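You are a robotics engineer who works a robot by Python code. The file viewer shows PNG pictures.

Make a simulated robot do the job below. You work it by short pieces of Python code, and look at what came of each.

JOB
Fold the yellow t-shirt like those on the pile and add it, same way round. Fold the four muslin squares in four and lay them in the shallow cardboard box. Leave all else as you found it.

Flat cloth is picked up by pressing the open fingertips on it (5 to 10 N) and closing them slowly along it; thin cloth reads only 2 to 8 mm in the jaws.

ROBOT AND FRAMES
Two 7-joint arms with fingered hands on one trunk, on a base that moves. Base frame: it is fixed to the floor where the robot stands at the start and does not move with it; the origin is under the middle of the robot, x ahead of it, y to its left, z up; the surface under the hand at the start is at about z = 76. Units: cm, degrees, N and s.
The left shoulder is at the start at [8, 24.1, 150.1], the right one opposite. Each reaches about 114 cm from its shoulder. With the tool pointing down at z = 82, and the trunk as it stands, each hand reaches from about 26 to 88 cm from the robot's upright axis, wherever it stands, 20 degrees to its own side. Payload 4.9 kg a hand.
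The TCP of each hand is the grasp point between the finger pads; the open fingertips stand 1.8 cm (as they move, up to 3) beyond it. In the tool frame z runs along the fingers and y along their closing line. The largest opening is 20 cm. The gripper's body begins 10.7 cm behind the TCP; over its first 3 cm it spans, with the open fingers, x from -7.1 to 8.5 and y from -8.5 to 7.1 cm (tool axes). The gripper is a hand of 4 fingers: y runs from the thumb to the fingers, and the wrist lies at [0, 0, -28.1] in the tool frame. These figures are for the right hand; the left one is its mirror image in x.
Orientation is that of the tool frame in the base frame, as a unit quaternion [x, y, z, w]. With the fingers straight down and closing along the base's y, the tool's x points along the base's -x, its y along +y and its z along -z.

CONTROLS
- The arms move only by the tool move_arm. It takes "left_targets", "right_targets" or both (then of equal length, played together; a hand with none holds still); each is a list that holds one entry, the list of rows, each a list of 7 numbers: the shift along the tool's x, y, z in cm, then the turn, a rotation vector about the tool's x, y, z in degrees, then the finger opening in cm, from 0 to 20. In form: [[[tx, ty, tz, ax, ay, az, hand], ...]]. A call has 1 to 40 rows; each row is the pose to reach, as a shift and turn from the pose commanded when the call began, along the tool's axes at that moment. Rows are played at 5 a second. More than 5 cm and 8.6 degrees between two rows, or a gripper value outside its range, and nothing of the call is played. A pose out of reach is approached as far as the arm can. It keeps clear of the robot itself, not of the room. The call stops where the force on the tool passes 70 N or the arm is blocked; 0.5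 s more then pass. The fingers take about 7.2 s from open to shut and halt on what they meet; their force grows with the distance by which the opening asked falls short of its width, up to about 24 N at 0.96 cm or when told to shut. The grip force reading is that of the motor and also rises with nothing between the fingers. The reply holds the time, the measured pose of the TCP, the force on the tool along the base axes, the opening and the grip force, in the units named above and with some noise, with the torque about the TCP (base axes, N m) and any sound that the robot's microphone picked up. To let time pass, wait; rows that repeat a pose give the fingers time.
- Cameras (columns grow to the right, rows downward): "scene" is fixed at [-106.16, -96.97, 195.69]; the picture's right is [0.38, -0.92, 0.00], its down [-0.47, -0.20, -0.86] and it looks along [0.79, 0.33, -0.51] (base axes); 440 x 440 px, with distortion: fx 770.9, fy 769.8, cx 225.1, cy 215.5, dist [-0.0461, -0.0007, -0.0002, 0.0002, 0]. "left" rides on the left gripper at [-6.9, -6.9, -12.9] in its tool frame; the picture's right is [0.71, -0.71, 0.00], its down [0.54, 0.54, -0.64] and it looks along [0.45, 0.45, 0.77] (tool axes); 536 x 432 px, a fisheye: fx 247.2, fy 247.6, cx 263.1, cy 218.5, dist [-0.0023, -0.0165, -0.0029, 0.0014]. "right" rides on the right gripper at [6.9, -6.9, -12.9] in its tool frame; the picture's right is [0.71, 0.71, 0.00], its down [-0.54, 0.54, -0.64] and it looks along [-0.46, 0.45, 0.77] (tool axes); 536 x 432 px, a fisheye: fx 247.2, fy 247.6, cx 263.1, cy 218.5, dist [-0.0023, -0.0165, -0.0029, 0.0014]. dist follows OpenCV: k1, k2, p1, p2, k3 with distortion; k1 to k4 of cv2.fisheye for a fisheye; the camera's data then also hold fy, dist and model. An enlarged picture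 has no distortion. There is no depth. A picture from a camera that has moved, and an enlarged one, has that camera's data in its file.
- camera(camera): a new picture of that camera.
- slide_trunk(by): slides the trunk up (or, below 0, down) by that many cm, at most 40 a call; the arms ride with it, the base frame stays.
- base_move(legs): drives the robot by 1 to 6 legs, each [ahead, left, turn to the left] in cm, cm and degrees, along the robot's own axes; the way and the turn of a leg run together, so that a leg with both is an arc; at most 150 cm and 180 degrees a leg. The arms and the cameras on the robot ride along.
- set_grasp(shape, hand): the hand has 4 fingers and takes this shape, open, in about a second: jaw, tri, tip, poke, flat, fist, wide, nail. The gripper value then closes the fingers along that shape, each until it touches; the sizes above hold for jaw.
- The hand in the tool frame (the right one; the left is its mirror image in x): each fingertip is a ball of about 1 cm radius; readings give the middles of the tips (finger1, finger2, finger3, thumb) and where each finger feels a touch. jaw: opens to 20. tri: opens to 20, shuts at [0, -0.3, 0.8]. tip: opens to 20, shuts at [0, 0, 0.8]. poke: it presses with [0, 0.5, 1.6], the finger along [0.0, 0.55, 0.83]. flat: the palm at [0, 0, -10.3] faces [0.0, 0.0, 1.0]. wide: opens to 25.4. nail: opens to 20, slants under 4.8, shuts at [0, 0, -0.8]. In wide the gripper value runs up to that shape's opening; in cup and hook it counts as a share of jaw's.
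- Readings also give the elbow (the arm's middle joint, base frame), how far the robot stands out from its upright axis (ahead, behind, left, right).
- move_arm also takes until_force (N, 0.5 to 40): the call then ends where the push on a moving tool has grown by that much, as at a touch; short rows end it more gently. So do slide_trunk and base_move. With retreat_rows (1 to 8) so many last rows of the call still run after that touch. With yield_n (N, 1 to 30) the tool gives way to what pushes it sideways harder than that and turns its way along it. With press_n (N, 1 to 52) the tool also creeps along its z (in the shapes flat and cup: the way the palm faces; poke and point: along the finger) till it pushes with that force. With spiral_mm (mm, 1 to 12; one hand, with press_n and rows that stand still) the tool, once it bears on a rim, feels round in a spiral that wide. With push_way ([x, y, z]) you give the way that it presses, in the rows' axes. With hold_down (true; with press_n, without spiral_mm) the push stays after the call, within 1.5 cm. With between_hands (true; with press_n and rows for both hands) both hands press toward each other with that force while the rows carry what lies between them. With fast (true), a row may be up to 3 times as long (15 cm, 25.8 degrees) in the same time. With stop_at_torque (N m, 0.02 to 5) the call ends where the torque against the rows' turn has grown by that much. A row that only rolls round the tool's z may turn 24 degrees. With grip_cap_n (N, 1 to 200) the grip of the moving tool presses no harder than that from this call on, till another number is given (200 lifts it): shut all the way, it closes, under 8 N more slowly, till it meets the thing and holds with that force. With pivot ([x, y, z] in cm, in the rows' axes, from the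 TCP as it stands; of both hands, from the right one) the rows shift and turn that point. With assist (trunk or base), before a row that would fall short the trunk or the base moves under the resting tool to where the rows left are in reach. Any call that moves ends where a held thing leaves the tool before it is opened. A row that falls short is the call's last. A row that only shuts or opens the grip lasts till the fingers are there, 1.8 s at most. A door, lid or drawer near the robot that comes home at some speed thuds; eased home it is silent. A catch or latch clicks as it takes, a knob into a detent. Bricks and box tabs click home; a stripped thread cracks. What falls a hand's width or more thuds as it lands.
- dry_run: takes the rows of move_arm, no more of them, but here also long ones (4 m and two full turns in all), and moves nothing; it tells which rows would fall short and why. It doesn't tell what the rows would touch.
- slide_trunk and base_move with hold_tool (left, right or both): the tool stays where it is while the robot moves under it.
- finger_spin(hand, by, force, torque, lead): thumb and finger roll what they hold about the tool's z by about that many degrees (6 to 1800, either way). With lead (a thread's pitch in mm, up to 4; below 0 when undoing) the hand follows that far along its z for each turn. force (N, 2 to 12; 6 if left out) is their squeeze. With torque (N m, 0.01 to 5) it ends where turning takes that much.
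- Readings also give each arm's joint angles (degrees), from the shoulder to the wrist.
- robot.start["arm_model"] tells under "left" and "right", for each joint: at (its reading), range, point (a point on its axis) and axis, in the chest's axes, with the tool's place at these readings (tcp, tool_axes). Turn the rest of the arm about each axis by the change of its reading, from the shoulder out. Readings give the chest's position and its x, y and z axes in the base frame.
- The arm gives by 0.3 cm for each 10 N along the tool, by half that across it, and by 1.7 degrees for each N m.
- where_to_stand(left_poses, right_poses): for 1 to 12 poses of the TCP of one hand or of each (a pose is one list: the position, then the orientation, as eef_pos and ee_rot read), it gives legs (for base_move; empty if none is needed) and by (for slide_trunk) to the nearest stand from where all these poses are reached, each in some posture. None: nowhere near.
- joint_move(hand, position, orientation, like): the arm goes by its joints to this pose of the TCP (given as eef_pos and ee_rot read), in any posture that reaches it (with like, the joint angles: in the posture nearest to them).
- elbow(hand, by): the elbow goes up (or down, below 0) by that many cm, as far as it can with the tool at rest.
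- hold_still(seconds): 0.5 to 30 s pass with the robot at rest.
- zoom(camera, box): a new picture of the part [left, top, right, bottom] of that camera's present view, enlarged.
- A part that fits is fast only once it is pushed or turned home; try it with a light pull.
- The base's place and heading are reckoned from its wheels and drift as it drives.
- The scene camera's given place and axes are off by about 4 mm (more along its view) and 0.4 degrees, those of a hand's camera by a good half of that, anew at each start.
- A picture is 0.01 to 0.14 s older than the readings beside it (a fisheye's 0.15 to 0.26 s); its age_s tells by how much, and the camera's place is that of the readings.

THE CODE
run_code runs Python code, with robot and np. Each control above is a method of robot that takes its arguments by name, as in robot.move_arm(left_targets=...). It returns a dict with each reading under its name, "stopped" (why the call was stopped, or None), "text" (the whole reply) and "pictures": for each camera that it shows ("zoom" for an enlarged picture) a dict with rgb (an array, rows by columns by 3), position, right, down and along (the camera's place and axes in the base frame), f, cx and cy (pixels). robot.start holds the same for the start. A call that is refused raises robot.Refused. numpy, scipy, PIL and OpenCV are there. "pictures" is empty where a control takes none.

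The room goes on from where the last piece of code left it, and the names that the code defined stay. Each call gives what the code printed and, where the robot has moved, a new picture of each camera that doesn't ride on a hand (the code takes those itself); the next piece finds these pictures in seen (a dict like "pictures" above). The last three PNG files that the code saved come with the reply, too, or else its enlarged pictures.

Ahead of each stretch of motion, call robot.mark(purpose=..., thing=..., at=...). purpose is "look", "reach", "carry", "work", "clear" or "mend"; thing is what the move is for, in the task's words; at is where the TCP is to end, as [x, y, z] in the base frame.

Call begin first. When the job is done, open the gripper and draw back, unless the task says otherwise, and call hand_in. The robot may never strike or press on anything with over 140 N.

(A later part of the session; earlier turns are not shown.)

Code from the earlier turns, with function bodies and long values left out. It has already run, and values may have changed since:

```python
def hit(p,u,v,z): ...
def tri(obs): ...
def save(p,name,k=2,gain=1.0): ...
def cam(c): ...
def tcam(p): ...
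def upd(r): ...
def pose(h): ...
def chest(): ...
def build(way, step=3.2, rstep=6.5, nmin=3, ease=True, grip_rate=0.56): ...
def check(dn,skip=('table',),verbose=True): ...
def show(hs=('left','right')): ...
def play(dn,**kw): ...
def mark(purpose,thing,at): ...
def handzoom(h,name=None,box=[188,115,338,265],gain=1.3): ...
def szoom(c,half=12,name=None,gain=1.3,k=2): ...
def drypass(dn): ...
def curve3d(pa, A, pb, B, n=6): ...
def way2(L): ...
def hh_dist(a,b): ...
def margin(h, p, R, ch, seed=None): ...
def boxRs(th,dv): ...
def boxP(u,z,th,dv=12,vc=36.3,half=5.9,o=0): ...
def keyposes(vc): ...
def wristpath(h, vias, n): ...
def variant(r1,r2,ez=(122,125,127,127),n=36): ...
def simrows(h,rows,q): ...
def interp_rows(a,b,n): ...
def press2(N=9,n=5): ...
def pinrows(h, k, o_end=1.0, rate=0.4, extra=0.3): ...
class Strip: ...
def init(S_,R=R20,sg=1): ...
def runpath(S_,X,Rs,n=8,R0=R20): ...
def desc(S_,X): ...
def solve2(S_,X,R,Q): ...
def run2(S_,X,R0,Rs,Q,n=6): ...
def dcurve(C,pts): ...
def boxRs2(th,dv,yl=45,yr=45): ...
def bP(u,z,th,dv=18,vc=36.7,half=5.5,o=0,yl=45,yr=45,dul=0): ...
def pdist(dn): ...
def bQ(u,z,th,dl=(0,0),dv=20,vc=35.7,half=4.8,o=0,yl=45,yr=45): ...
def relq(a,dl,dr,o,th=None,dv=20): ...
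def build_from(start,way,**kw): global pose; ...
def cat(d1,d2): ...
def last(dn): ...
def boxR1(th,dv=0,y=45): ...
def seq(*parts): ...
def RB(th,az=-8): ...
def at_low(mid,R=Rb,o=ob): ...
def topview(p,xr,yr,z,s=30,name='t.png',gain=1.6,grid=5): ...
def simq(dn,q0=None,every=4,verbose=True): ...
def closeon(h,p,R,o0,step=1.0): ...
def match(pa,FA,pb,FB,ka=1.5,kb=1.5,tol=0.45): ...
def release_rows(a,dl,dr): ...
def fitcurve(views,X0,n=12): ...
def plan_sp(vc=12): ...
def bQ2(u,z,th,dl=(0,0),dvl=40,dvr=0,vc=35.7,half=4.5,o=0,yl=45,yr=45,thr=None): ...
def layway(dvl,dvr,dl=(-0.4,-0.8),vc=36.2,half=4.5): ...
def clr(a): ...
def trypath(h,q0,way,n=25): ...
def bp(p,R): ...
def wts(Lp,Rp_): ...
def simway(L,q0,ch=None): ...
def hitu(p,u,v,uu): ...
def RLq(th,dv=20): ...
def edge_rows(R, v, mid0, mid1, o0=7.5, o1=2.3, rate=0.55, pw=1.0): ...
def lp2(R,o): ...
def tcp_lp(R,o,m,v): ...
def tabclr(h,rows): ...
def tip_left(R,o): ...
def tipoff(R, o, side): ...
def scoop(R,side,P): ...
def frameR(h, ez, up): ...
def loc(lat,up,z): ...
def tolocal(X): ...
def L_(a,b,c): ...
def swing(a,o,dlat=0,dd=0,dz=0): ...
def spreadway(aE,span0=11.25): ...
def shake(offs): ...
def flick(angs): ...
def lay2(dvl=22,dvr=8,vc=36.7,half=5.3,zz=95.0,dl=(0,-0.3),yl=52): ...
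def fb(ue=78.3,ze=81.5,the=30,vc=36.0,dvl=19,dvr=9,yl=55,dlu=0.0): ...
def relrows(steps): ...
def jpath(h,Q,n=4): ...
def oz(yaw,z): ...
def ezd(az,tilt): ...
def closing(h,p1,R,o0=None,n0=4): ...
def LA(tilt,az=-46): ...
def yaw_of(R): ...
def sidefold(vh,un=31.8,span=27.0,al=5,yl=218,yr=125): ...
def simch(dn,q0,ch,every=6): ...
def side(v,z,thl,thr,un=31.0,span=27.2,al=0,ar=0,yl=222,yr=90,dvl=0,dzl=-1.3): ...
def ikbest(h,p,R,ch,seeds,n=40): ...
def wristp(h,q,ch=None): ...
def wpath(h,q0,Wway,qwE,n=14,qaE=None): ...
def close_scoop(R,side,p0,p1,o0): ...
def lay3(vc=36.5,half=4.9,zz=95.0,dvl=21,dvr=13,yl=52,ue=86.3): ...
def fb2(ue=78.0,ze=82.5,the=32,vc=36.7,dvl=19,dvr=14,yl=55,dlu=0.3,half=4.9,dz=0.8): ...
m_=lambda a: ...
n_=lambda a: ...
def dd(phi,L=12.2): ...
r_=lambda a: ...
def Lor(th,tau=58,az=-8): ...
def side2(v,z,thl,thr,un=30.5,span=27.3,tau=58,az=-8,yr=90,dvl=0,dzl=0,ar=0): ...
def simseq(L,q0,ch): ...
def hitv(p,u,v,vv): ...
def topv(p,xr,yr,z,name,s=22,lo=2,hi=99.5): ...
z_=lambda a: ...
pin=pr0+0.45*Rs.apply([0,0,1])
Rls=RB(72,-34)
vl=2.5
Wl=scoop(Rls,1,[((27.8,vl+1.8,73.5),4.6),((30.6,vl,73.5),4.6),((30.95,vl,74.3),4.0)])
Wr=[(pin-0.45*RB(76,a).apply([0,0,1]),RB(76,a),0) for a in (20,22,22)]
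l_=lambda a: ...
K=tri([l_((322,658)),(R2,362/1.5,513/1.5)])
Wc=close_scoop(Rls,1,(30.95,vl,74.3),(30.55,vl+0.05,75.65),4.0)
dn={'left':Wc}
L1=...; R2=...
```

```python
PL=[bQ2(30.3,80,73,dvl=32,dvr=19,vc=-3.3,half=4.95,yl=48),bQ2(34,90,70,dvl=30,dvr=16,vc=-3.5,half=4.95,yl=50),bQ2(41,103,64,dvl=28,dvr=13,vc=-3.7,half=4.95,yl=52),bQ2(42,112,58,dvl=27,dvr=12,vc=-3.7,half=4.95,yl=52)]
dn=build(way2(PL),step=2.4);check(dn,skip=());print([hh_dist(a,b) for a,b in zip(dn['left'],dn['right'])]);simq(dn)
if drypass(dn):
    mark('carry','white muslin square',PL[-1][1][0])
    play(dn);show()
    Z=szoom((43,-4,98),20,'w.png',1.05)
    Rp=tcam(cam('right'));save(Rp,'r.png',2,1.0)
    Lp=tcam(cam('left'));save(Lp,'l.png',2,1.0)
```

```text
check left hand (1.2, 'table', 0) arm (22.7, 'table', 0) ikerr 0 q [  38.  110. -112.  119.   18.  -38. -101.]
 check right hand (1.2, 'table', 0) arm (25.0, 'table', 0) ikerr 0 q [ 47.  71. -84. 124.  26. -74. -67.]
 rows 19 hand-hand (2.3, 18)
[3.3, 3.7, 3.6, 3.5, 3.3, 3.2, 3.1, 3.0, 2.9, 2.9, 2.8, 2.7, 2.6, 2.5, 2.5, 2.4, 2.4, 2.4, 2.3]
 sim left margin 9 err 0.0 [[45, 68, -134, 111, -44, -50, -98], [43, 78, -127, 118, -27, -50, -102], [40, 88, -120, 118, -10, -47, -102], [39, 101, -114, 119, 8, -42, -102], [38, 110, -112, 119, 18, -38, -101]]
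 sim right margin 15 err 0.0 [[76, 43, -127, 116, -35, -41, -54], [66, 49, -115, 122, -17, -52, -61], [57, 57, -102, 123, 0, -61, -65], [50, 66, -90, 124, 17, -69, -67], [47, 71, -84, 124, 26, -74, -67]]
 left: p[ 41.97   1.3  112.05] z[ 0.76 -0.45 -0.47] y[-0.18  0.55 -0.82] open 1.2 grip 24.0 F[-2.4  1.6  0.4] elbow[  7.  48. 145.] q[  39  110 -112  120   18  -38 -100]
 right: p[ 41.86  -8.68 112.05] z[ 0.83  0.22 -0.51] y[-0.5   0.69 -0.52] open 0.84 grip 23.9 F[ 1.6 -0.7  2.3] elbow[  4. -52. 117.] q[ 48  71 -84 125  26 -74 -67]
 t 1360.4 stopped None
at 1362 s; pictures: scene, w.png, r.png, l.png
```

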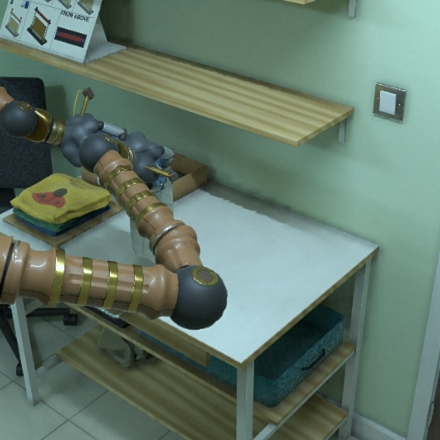

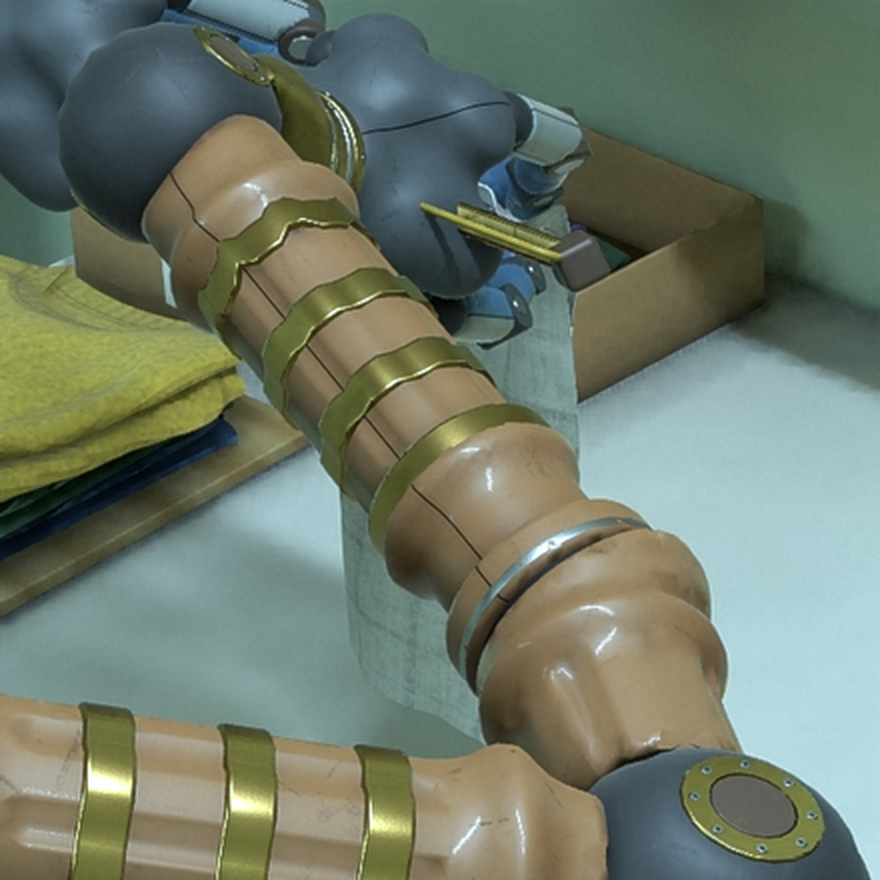

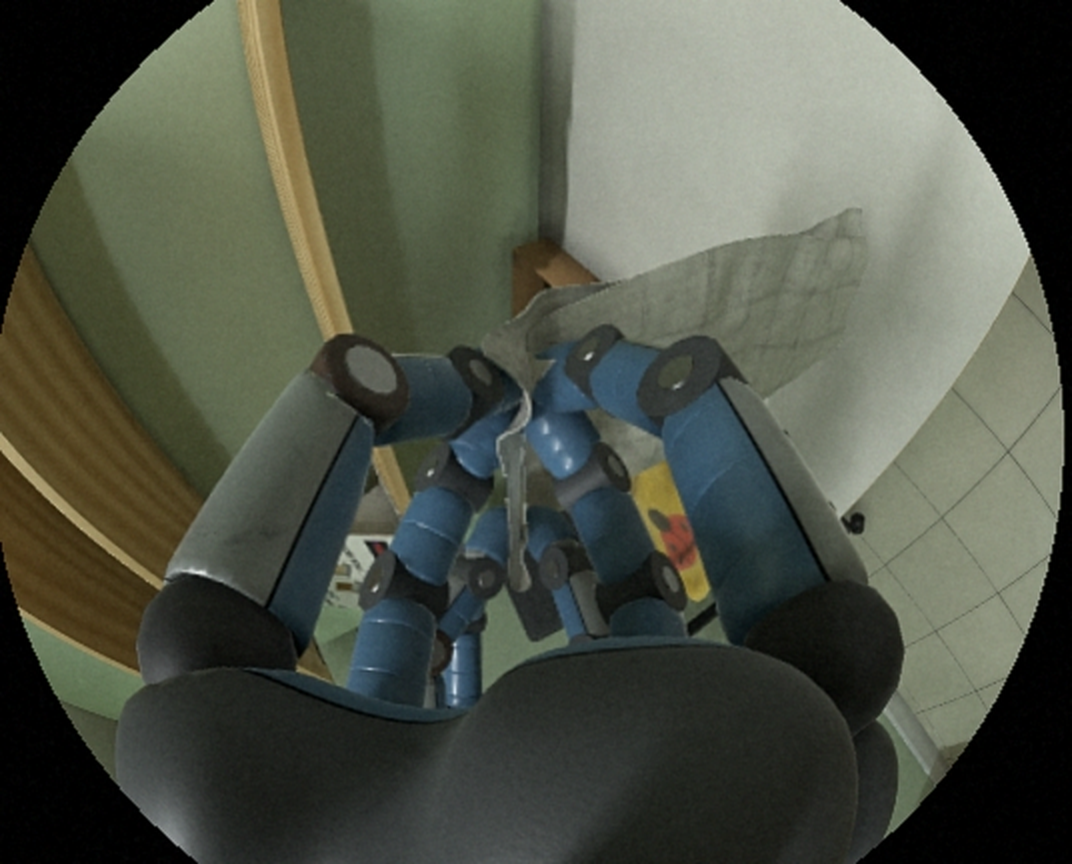

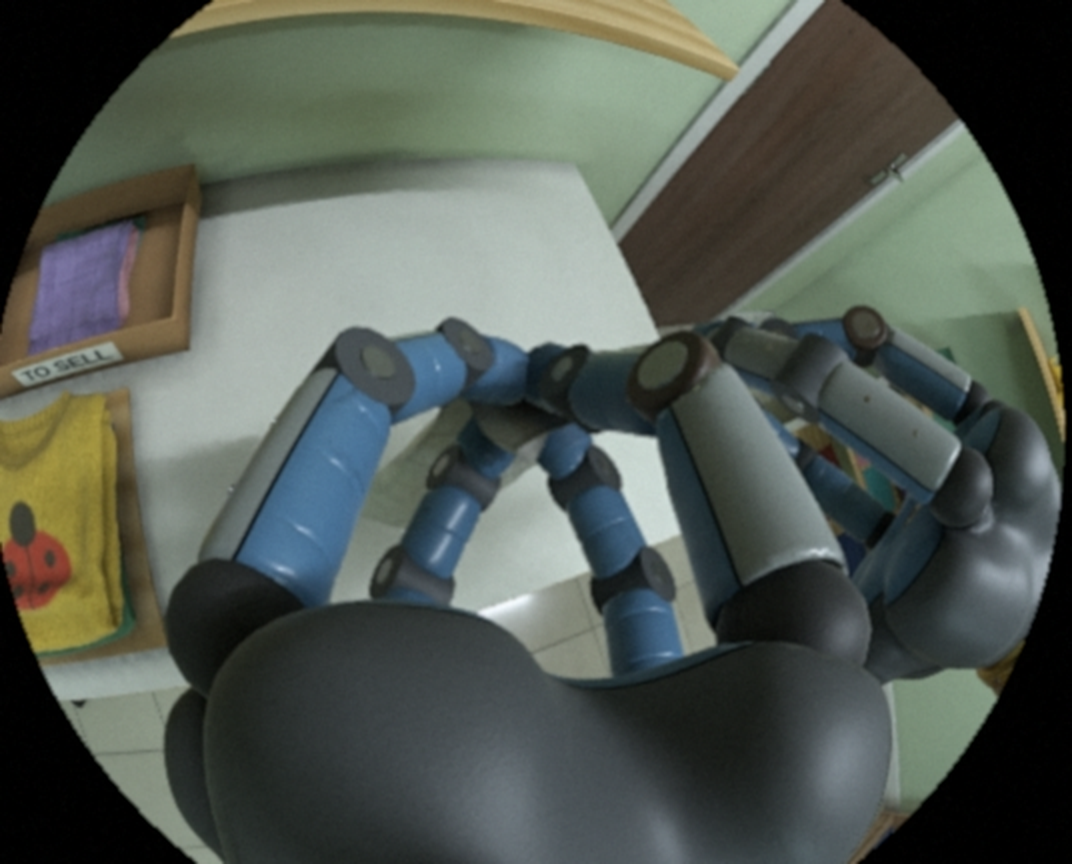

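```python
mark('carry','white muslin square',(58.5,28,118.5))
r=upd(robot.slide_trunk(by=12));show();c0=chest()[0];print(c0)
du=-9.5-c0[0];dv=15.8-c0[1]
T=[bQ2(58.5-du,118.5,58,dvl=27,dvr=12,vc=33-dv,half=4.95,yl=52)]
dn=build(way2(T),step=2.4);check(dn,skip=());simq(dn)
if drypass(dn):
    play(dn);show()
    r=upd(robot.base_move(legs=[[float(du),float(dv),0]]));show();print(chest())
    robot.hold_still(seconds=0.8)
    Z=szoom((66,33,97),24,'w.png',1.1)
    Rp=tcam(cam('right'));save(Rp,'r.png',2,1.0)
    Lp=tcam(cam('left'));save(Lp,'l.png',2,1.0)
```

```text
left: p[ 42.04   1.26 123.91] z[ 0.76 -0.45 -0.47] y[-0.18  0.55 -0.82] open 1.2 grip 23.7 F[-2.6  2.9  0. ] elbow[  7.  48. 157.] q[  39  110 -112  120   18  -38 -100]
 right: p[ 41.94  -8.67 123.9 ] z[ 0.83  0.21 -0.51] y[-0.5   0.69 -0.52] open 0.84 grip 24.0 F[ 2.  -2.9  1.6] elbow[  4. -52. 128.] q[ 48  71 -84 125  26 -74 -67]
 t 1363.8 stopped None
[-3.56327356e+01 -1.05149056e-01  1.42800000e+02]
 check left hand (27.3, 'shelf', 0) arm (46.5, 'upshelf', 0) ikerr 0 q [  69.  104. -116.  133.   -1.  -27. -104.]
 check right hand (27.5, 'shelf', 0) arm (46.3, 'table', 11) ikerr 0 q [ 21.  66. -89. 123.  11. -93. -52.]
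 rows 12 hand-hand (2.3, 7)
 sim left margin 14 err 0.0 [[48, 108, -113, 126, 12, -37, -101], [60, 106, -114, 131, 5, -32, -102], [69, 104, -116, 133, -1, -27, -104]]
 sim right margin 21 err 0.0 [[40, 69, -86, 126, 20, -81, -61], [30, 67, -88, 125, 15, -88, -56], [21, 66, -89, 123, 11, -93, -52]]
 left: p[ 32.35  22.12 118.59] z[ 0.76 -0.45 -0.47] y[-0.18  0.55 -0.82] open 1.2 grip 23.7 F[-3.1  2.4  1.9] elbow[-10.  64. 153.] q[  70  105 -116  133   -2  -26 -103]
 right: p[ 32.24  12.18 118.64] z[ 0.83  0.21 -0.52] y[-0.5   0.69 -0.52] open 0.84 grip 24.3 F[ 0.4 -2.5  1. ] elbow[ 12. -34. 125.] q[ 21  66 -88 123  11 -94 -52]
 t 1367.8 stopped None
 left: p[ 58.19  38.79 118.61] z[ 0.76 -0.45 -0.47] y[-0.19  0.55 -0.82] open 1.2 grip 24.4 F[-2.1  0.9  0.7] elbow[ 15.  80. 153.] q[  70  105 -116  133   -1  -26 -103]
 right: p[ 58.18  28.83 118.62] z[ 0.83  0.22 -0.52] y[-0.51  0.69 -0.52] open 0.84 grip 24.3 F[ 1.3 -2.1  2.1] elbow[ 38. -18. 125.] q[ 21  66 -88 123  11 -94 -52]
 t 1371.1 stopped None
(array([ -9.70532453,  16.30126301, 142.91      ]), array([[ 0.99984901, -0.01617446,  0.00453465],
       [ 0.01617446,  0.99984901,  0.00195115],
       [-0.0046    , -0.0019    ,  1.        ]]))
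at 1373 s; pictures: scene, w.png, r.png, l.png
```

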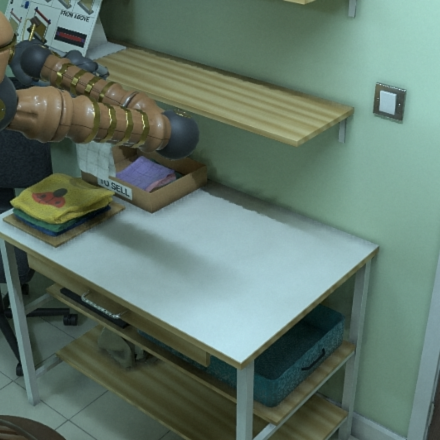

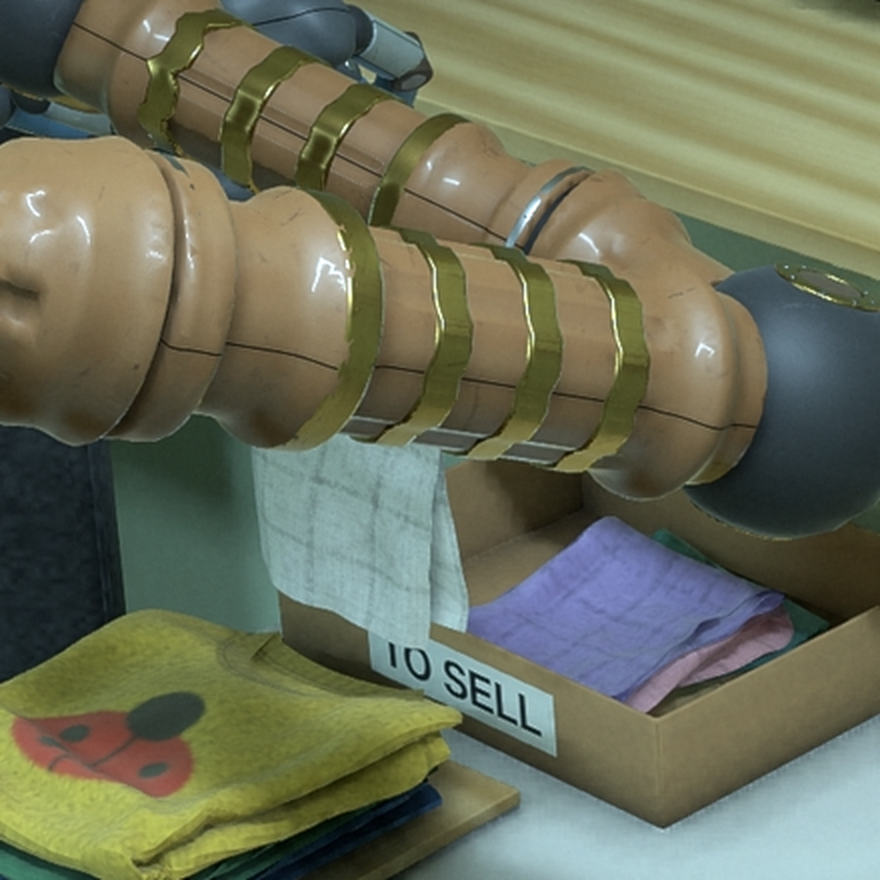

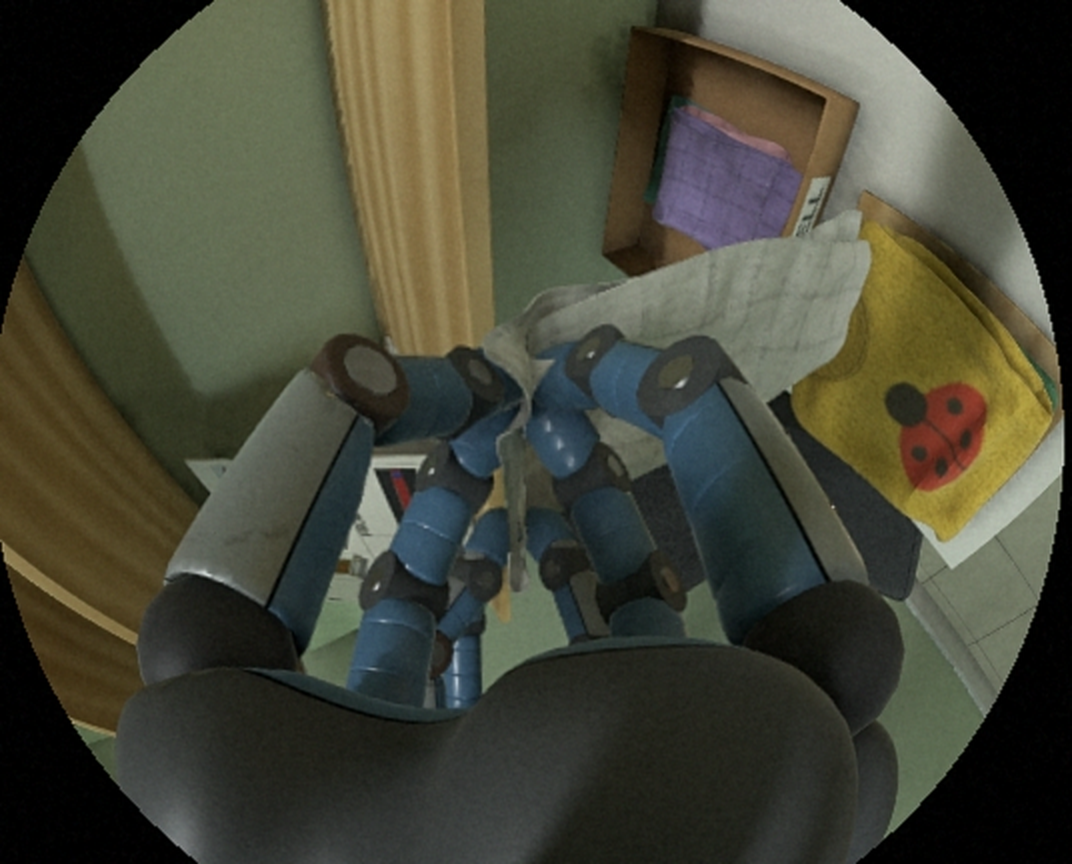

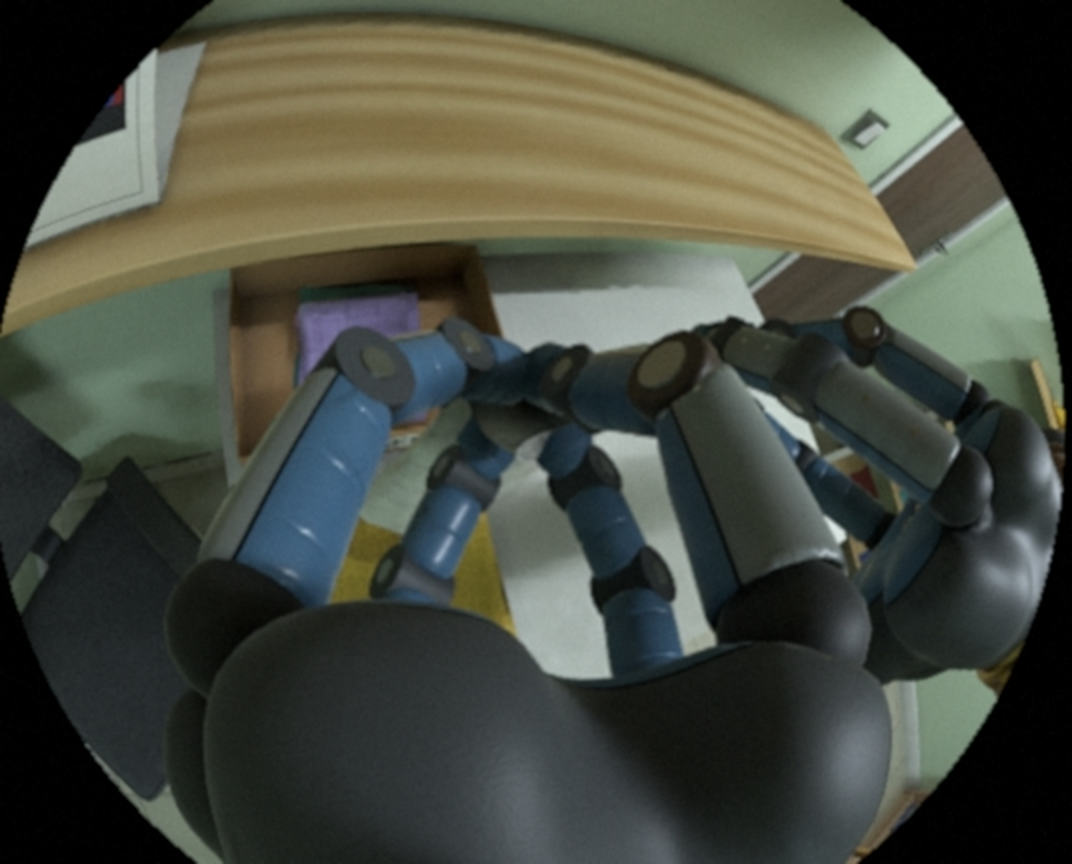

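```python
z_=lambda a:(Z,a[0]/2,a[1]/2);r_=lambda a:(Rp,a[0]/2,a[1]/2);l_=lambda a:(Lp,a[0]/2,a[1]/2)
print('purple far-left',tri([z_((610,517)),r_((655,212)),l_((300,305))]),'far-right',tri([z_((785,597)),r_((678,108)),l_((417,293))]))
print('box corners',tri([z_((660,718)),r_((825,97))]), hit(*r_((633,27)),83.1).round(1),hit(*r_((604,252)),83.1).round(1))
print('strip near-right',tri([z_((428,647)),r_((868,245))]),'far-right',tri([z_((467,632)),r_((860,210))]),'left',tri([z_((282,592)),l_((360,515))]))
L3_=lay3(vc=36.2,half=4.95)
dn=build(way2(L3_),step=2.2);check(dn,skip=());simq(dn);print(drypass(dn))
for a in L3_: print(a[0][0].round(1),a[1][0].round(1))
```

```text
purple far-left (array([89.17, 44.04, 79.93]), [0.19, 0.25, 0.09]) far-right (array([88.47, 29.06, 79.66]), [0.16, 0.37, 0.22])
box corners (array([69.53, 21.21, 82.33]), [0.11, 0.11]) [93.  20.1 83.1] [94.2 52.  83.1]
strip near-right (array([59.99, 29.54, 88.05]), [0.35, 0.35]) far-right (array([61.05, 27.17, 89.32]), [0.16, 0.16]) left (array([61.39, 42.52, 86.66]), [0.04, 0.04])
 check left hand (2.1, 'shelf', 13) arm (3.1, 'chair', 18) ikerr 0 q [  47.   59. -100.   68.  -44.   -6. -102.]
 check right hand (3.3, 'shelf', 7) arm (9.0, 'shelf', 19) ikerr 0 q [  4.  60. -95.  55. -18. -41. -29.]
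 rows 20 hand-hand (1.8, 19)
 sim left margin 15 err 0.0 [[66, 95, -120, 126, -9, -32, -106], [66, 80, -121, 114, -23, -30, -108], [63, 68, -117, 99, -35, -23, -107], [55, 61, -109, 82, -42, -14, -104], [47, 59, -100, 68, -44, -6, -102]]
 sim right margin 23 err 0.0 [[21, 63, -94, 114, 2, -84, -50], [20, 60, -100, 102, -11, -73, -44], [17, 57, -101, 88, -19, -63, -37], [11, 58, -98, 70, -21, -51, -32], [4, 60, -95, 55, -18, -41, -29]]
True
[ 62.   40.2 112.9] [ 62.   30.3 113. ]
[ 66.   41.2 107.2] [ 66.   31.3 107.4]
[ 71.   41.2 100.8] [ 71.   31.3 101. ]
[76.5 41.2 96.8] [76.5 31.3 97. ]
[82.  41.2 95.2] [82.  31.3 95.4]
[86.3 41.2 94.8] [86.3 31.3 95. ]
at 1373 s; pictures: scene
```

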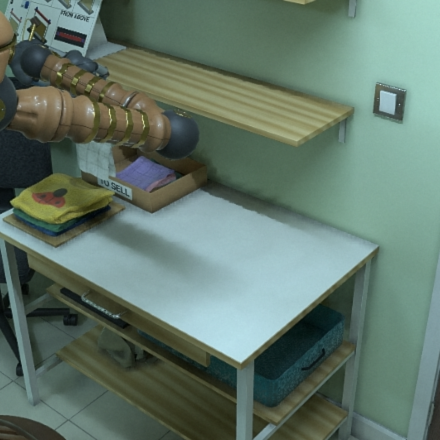

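```python
L3_=lay3(vc=35.7,half=4.95)
dn=build(way2(L3_),step=2.2);check(dn,skip=())
if drypass(dn):
    mark('carry','white muslin square',L3_[-1][1][0])
    play(dn);show()
    Z=szoom((79,36,85),18,'w.png',1.2)
    Rp=tcam(cam('right'));save(Rp,'r.png',2,1.1)
    Lp=tcam(cam('left'));save(Lp,'l.png',2,1.1)
```

```text
check left hand (2.1, 'shelf', 13) arm (3.4, 'chair', 18) ikerr 0 q [  46.   59. -101.   68.  -44.   -7. -102.]
 check right hand (3.3, 'shelf', 7) arm (9.0, 'shelf', 19) ikerr 0 q [  4.  60. -95.  55. -18. -41. -30.]
 rows 20 hand-hand (1.8, 19)
 left: p[86.36 40.68 94.85] z[ 0.88 -0.36 -0.31] y[-0.05  0.57 -0.82] open 1.2 grip 23.9 F[-2.5  1.7  0.9] elbow[ 26.  66. 120.] q[  47   60 -102   69  -44   -7 -101]
 right: p[86.29 30.69 95.05] z[ 0.92  0.23 -0.31] y[-0.38  0.69 -0.62] open 0.84 grip 23.7 F[ 0.2 -1.3  2.1] elbow[ 37.  -6. 120.] q[  5  60 -96  57 -19 -42 -30]
 t 1377.8 stopped None
at 1379 s; pictures: scene, w.png, r.png, l.png
```

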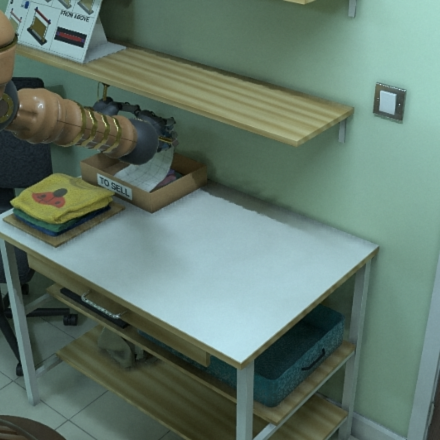

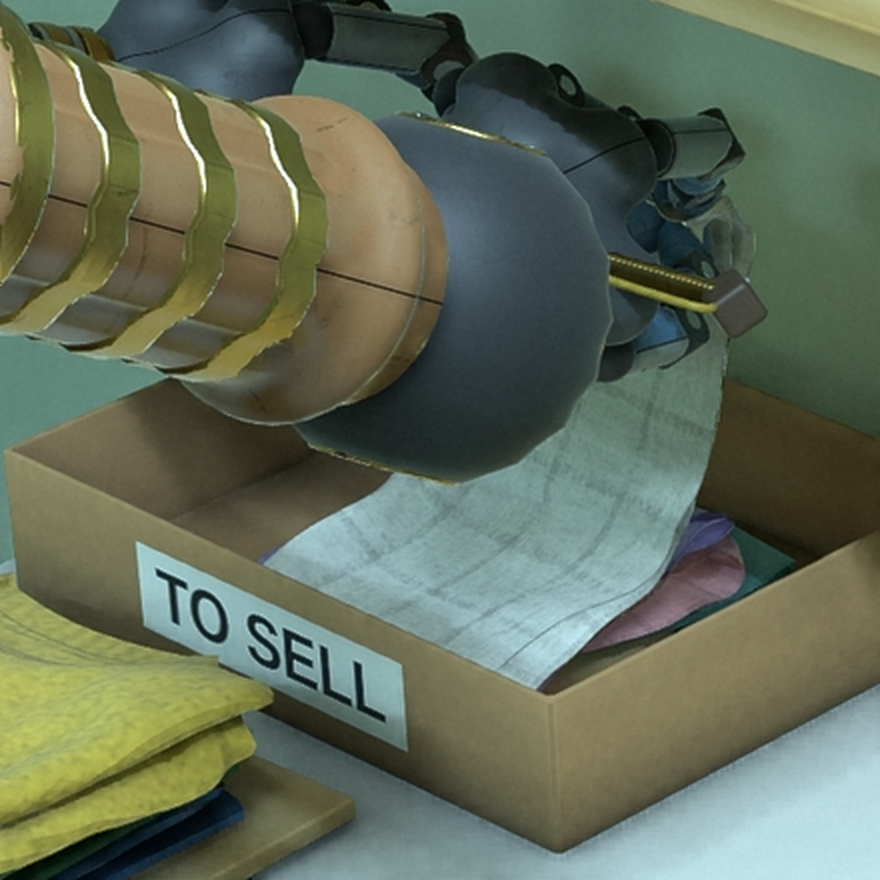

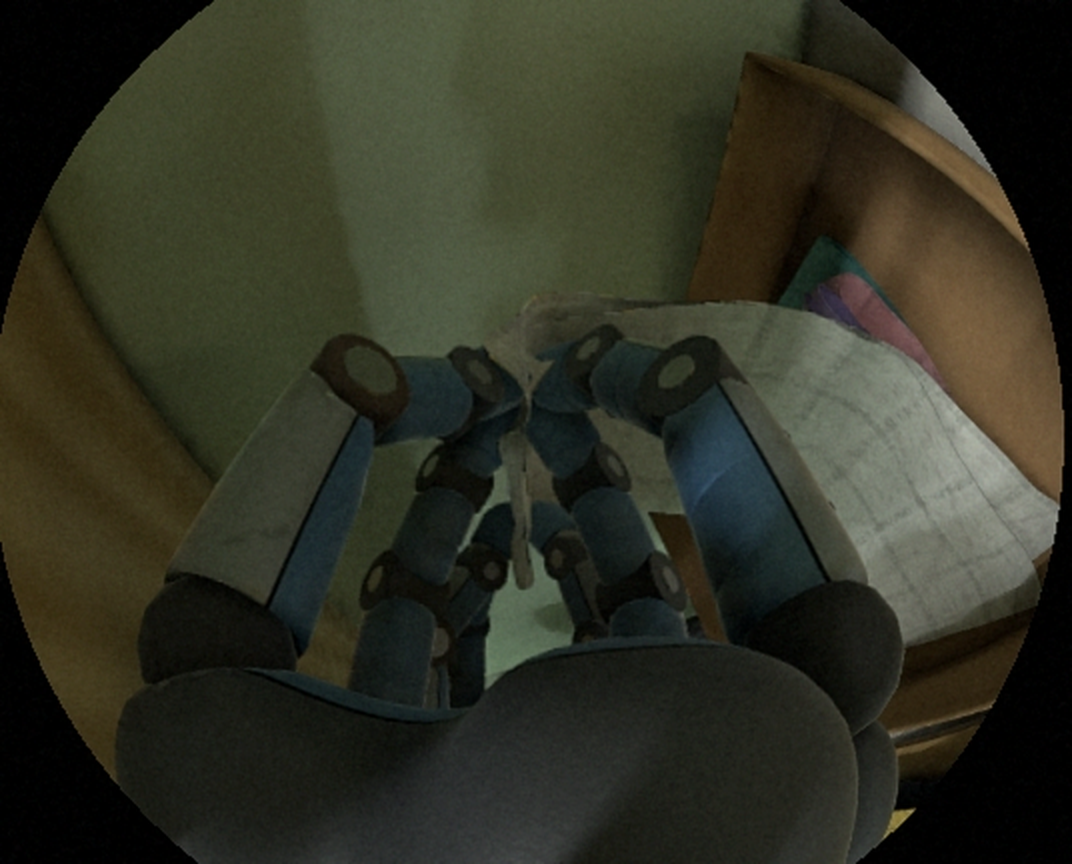

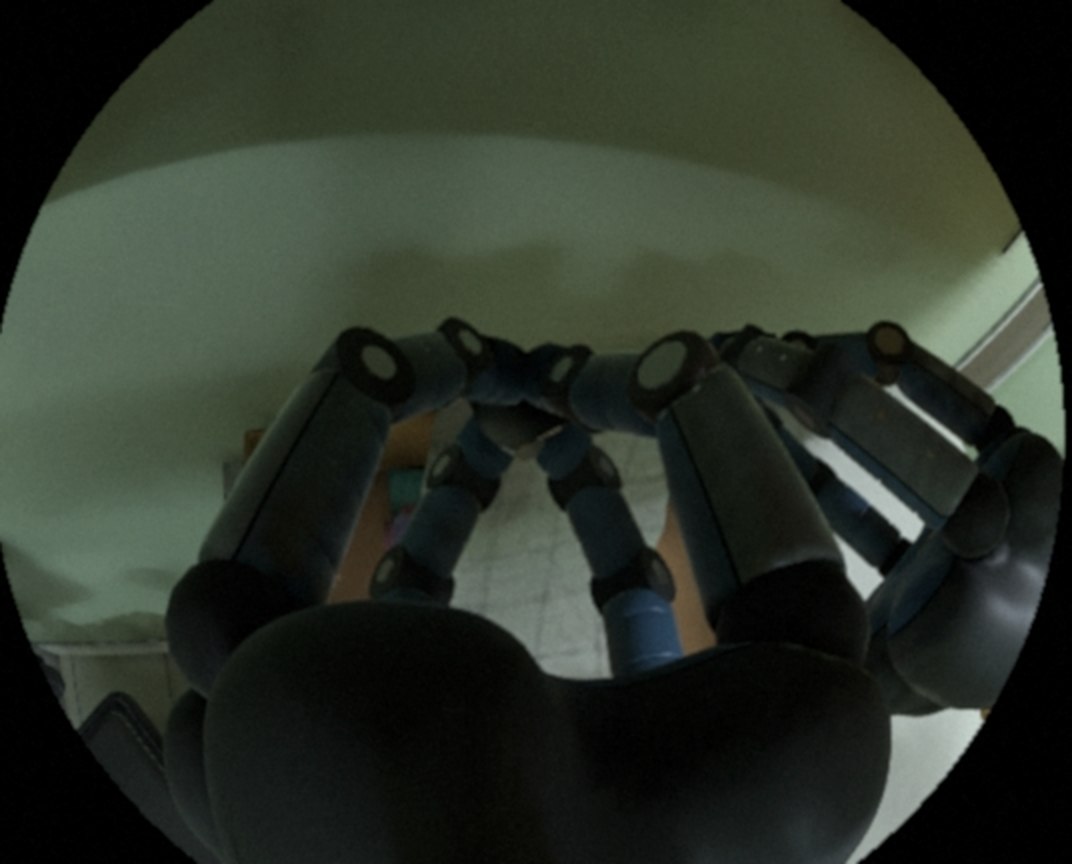

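```python
R1=handzoom('right','r1.png',[400,200,536,336],1.5)
r_=lambda a:(Rp,a[0]/2,a[1]/2)
for a in [(905,648),(970,628),(1040,605),(1032,562),(1058,505),(985,490),(945,392)]: print(a,[hit(*r_(a),z).round(1).tolist() for z in (78,79.3)])
z_=lambda a:(Z,a[0]/2,a[1]/2)
curve3d(Z,np.array([(540,688),(590,640),(660,580),(695,505),(722,400)])/2,Rp,np.array([(1058,505),(1000,455),(945,392),(895,348),(830,320),(760,300),(620,300)])/2,7)
for a in [(265,565),(310,525),(385,485)]: print('left edge',hit(*z_(a),79.8).round(1))
```

```text
(905, 648) [[72.0, 40.5, 78.0], [72.3, 39.1, 79.3]]
(970, 628) [[71.3, 35.4, 78.0], [71.6, 34.3, 79.3]]
(1040, 605) [[70.3, 30.8, 78.0], [70.7, 30.0, 79.3]]
(1032, 562) [[72.3, 30.2, 78.0], [72.6, 29.5, 79.3]]
(1058, 505) [[73.6, 27.6, 78.0], [73.8, 27.0, 79.3]]
(985, 490) [[76.4, 30.6, 78.0], [76.4, 29.8, 79.3]]
(945, 392) [[80.9, 29.3, 78.0], [80.6, 28.6, 79.3]]
[270. 344.] 25 (array([77.55, 29.92, 76.23]), [0.01, 0.01])
[291. 324.] 40 (array([79.93, 29.68, 77.21]), [0.01, 0.01])
[313. 304.] 58 (array([82.78, 29.79, 77.8 ]), [0.01, 0.01])
[333. 283.] 80 (array([86.91, 31.34, 77.55]), [0.02, 0.02])
[346. 257.] 95 (array([89.2 , 31.93, 78.97]), [0.02, 0.02])
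[354. 228.] 106 (array([89.48, 31.09, 81.81]), [0.03, 0.03])
[361. 200.] 127 (array([96.51, 36.67, 80.02]), [0.05, 0.05])
left edge [73.5 41.6 79.8]
left edge [77.2 42.7 79.8]
left edge [81.8 42.8 79.8]
at 1379 s; pictures: r1.png
```

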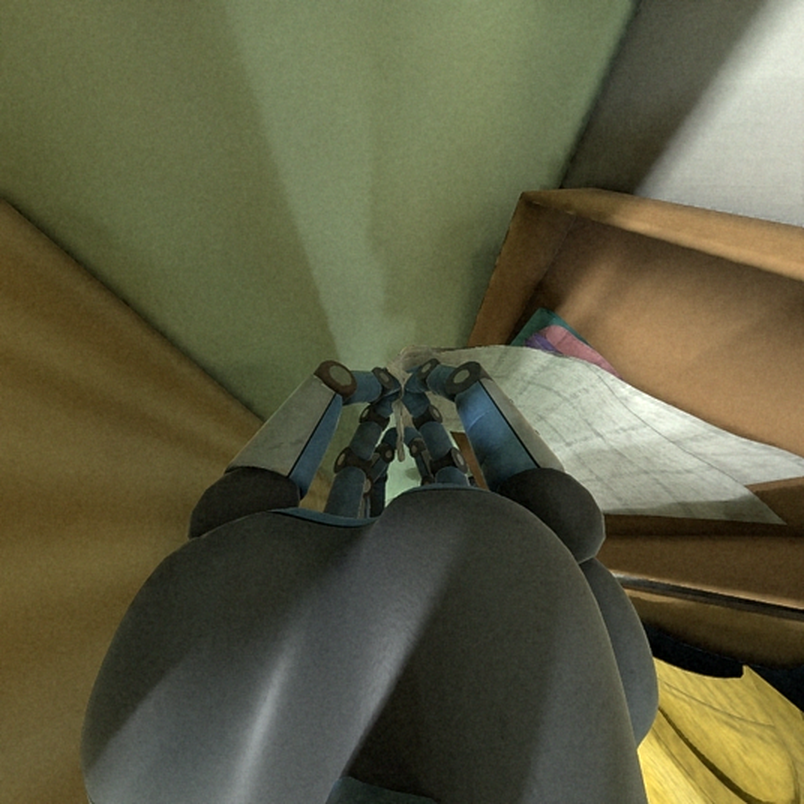

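```python
R2=handzoom('right','r1.png',[425,205,525,305],1.5)
R3=handzoom('right','r2.png',[435,215,535,325],1.5)
r1=lambda a:(R1,a[0]/1.5,a[1]/1.5)
for a in [(785,522),(752,487),(803,482),(803,462),(700,440),(640,410),(605,514),(690,518)]: print(a,[hit(*r1(a),z).round(1).tolist() for z in (76.8,78,79.3)])
```

```text
(785, 522) [[70.1, 31.2, 76.8], [70.5, 30.5, 78.0], [70.8, 29.7, 79.3]]
(752, 487) [[72.0, 30.7, 76.8], [72.3, 30.0, 78.0], [72.5, 29.3, 79.3]]
(803, 482) [[71.9, 29.0, 76.8], [72.1, 28.4, 78.0], [72.4, 27.8, 79.3]]
(803, 462) [[72.7, 28.2, 76.8], [72.9, 27.7, 78.0], [73.2, 27.1, 79.3]]
(700, 440) [[75.1, 30.3, 76.8], [75.2, 29.6, 78.0], [75.3, 28.9, 79.3]]
(640, 410) [[78.4, 31.0, 76.8], [78.3, 30.3, 78.0], [78.1, 29.5, 79.3]]
(605, 514) [[71.7, 41.6, 76.8], [72.0, 40.3, 78.0], [72.3, 38.9, 79.3]]
(690, 518) [[70.7, 35.2, 76.8], [71.0, 34.2, 78.0], [71.4, 33.2, 79.3]]
at 1379 s; pictures: r1.png, r2.png
```

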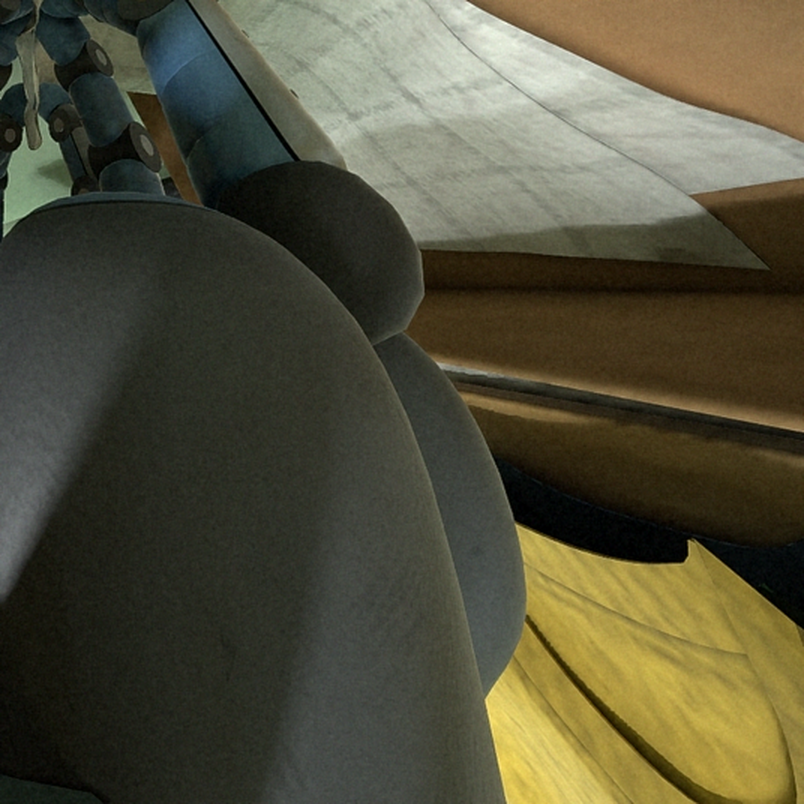

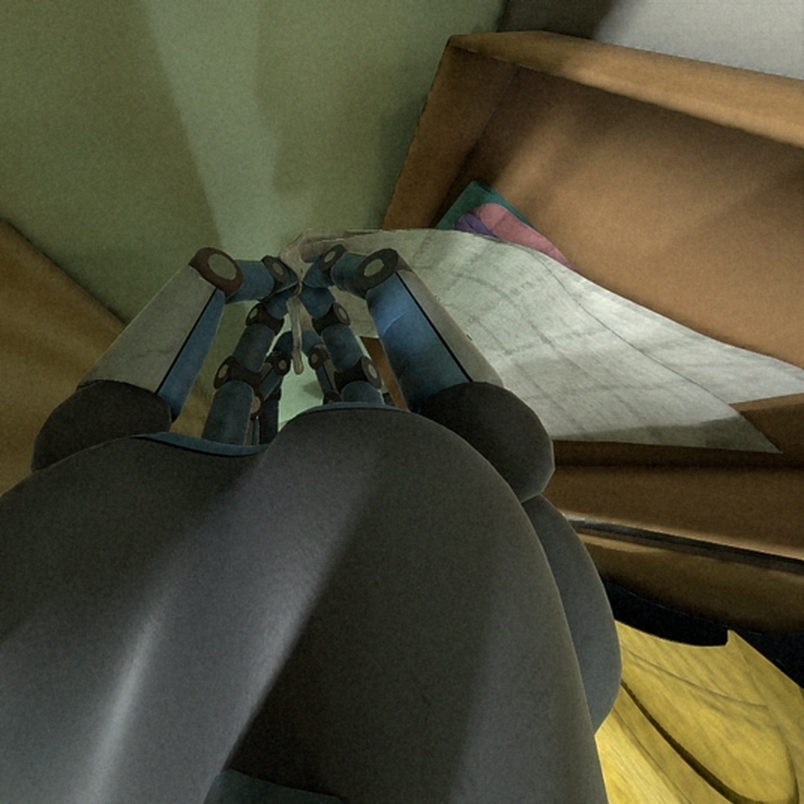

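```python
T=[bQ2(89.3,95.0,70,(-0.4,-0.3),21,13,vc=35.9,half=4.95,yl=52)]
dn=build(way2(T),step=0.9);check(dn,skip=())
if drypass(dn):
    mark('carry','white muslin square',T[-1][1][0])
    play(dn);show()
    Z=szoom((79,36,83),16,'w.png',1.2)
    Rp=tcam(cam('right'));save(Rp,'r.png',2,1.3)
    R1=handzoom('right','r1.png',[400,200,536,336],1.5)
```

```text
check left hand (3.4, 'shelf', 0) arm (3.5, 'chair', 0) ikerr 0 q [  42.   59.  -97.   62.  -45.   -3. -100.]
 check right hand (5.3, 'wall', 5) arm (6.7, 'shelf', 5) ikerr 0 q [  0.  61. -94.  47. -16. -36. -29.]
 rows 6 hand-hand (1.8, 5)
 left: p[88.88 40.89 94.64] z[ 0.88 -0.36 -0.32] y[-0.06  0.57 -0.82] open 1.2 grip 24.0 F[-2.3  1.3  0.9] elbow[ 27.  64. 119.] q[  43   59  -97   63  -45   -3 -100]
 right: p[89.38 30.95 95.  ] z[ 0.92  0.22 -0.33] y[-0.39  0.69 -0.61] open 0.84 grip 24.0 F[ 1.  -2.7  0.4] elbow[ 37.  -3. 121.] q[  0  61 -94  47 -16 -37 -30]
 t 1380.5 stopped None
at 1381 s; pictures: scene, w.png, r.png, r1.png
```

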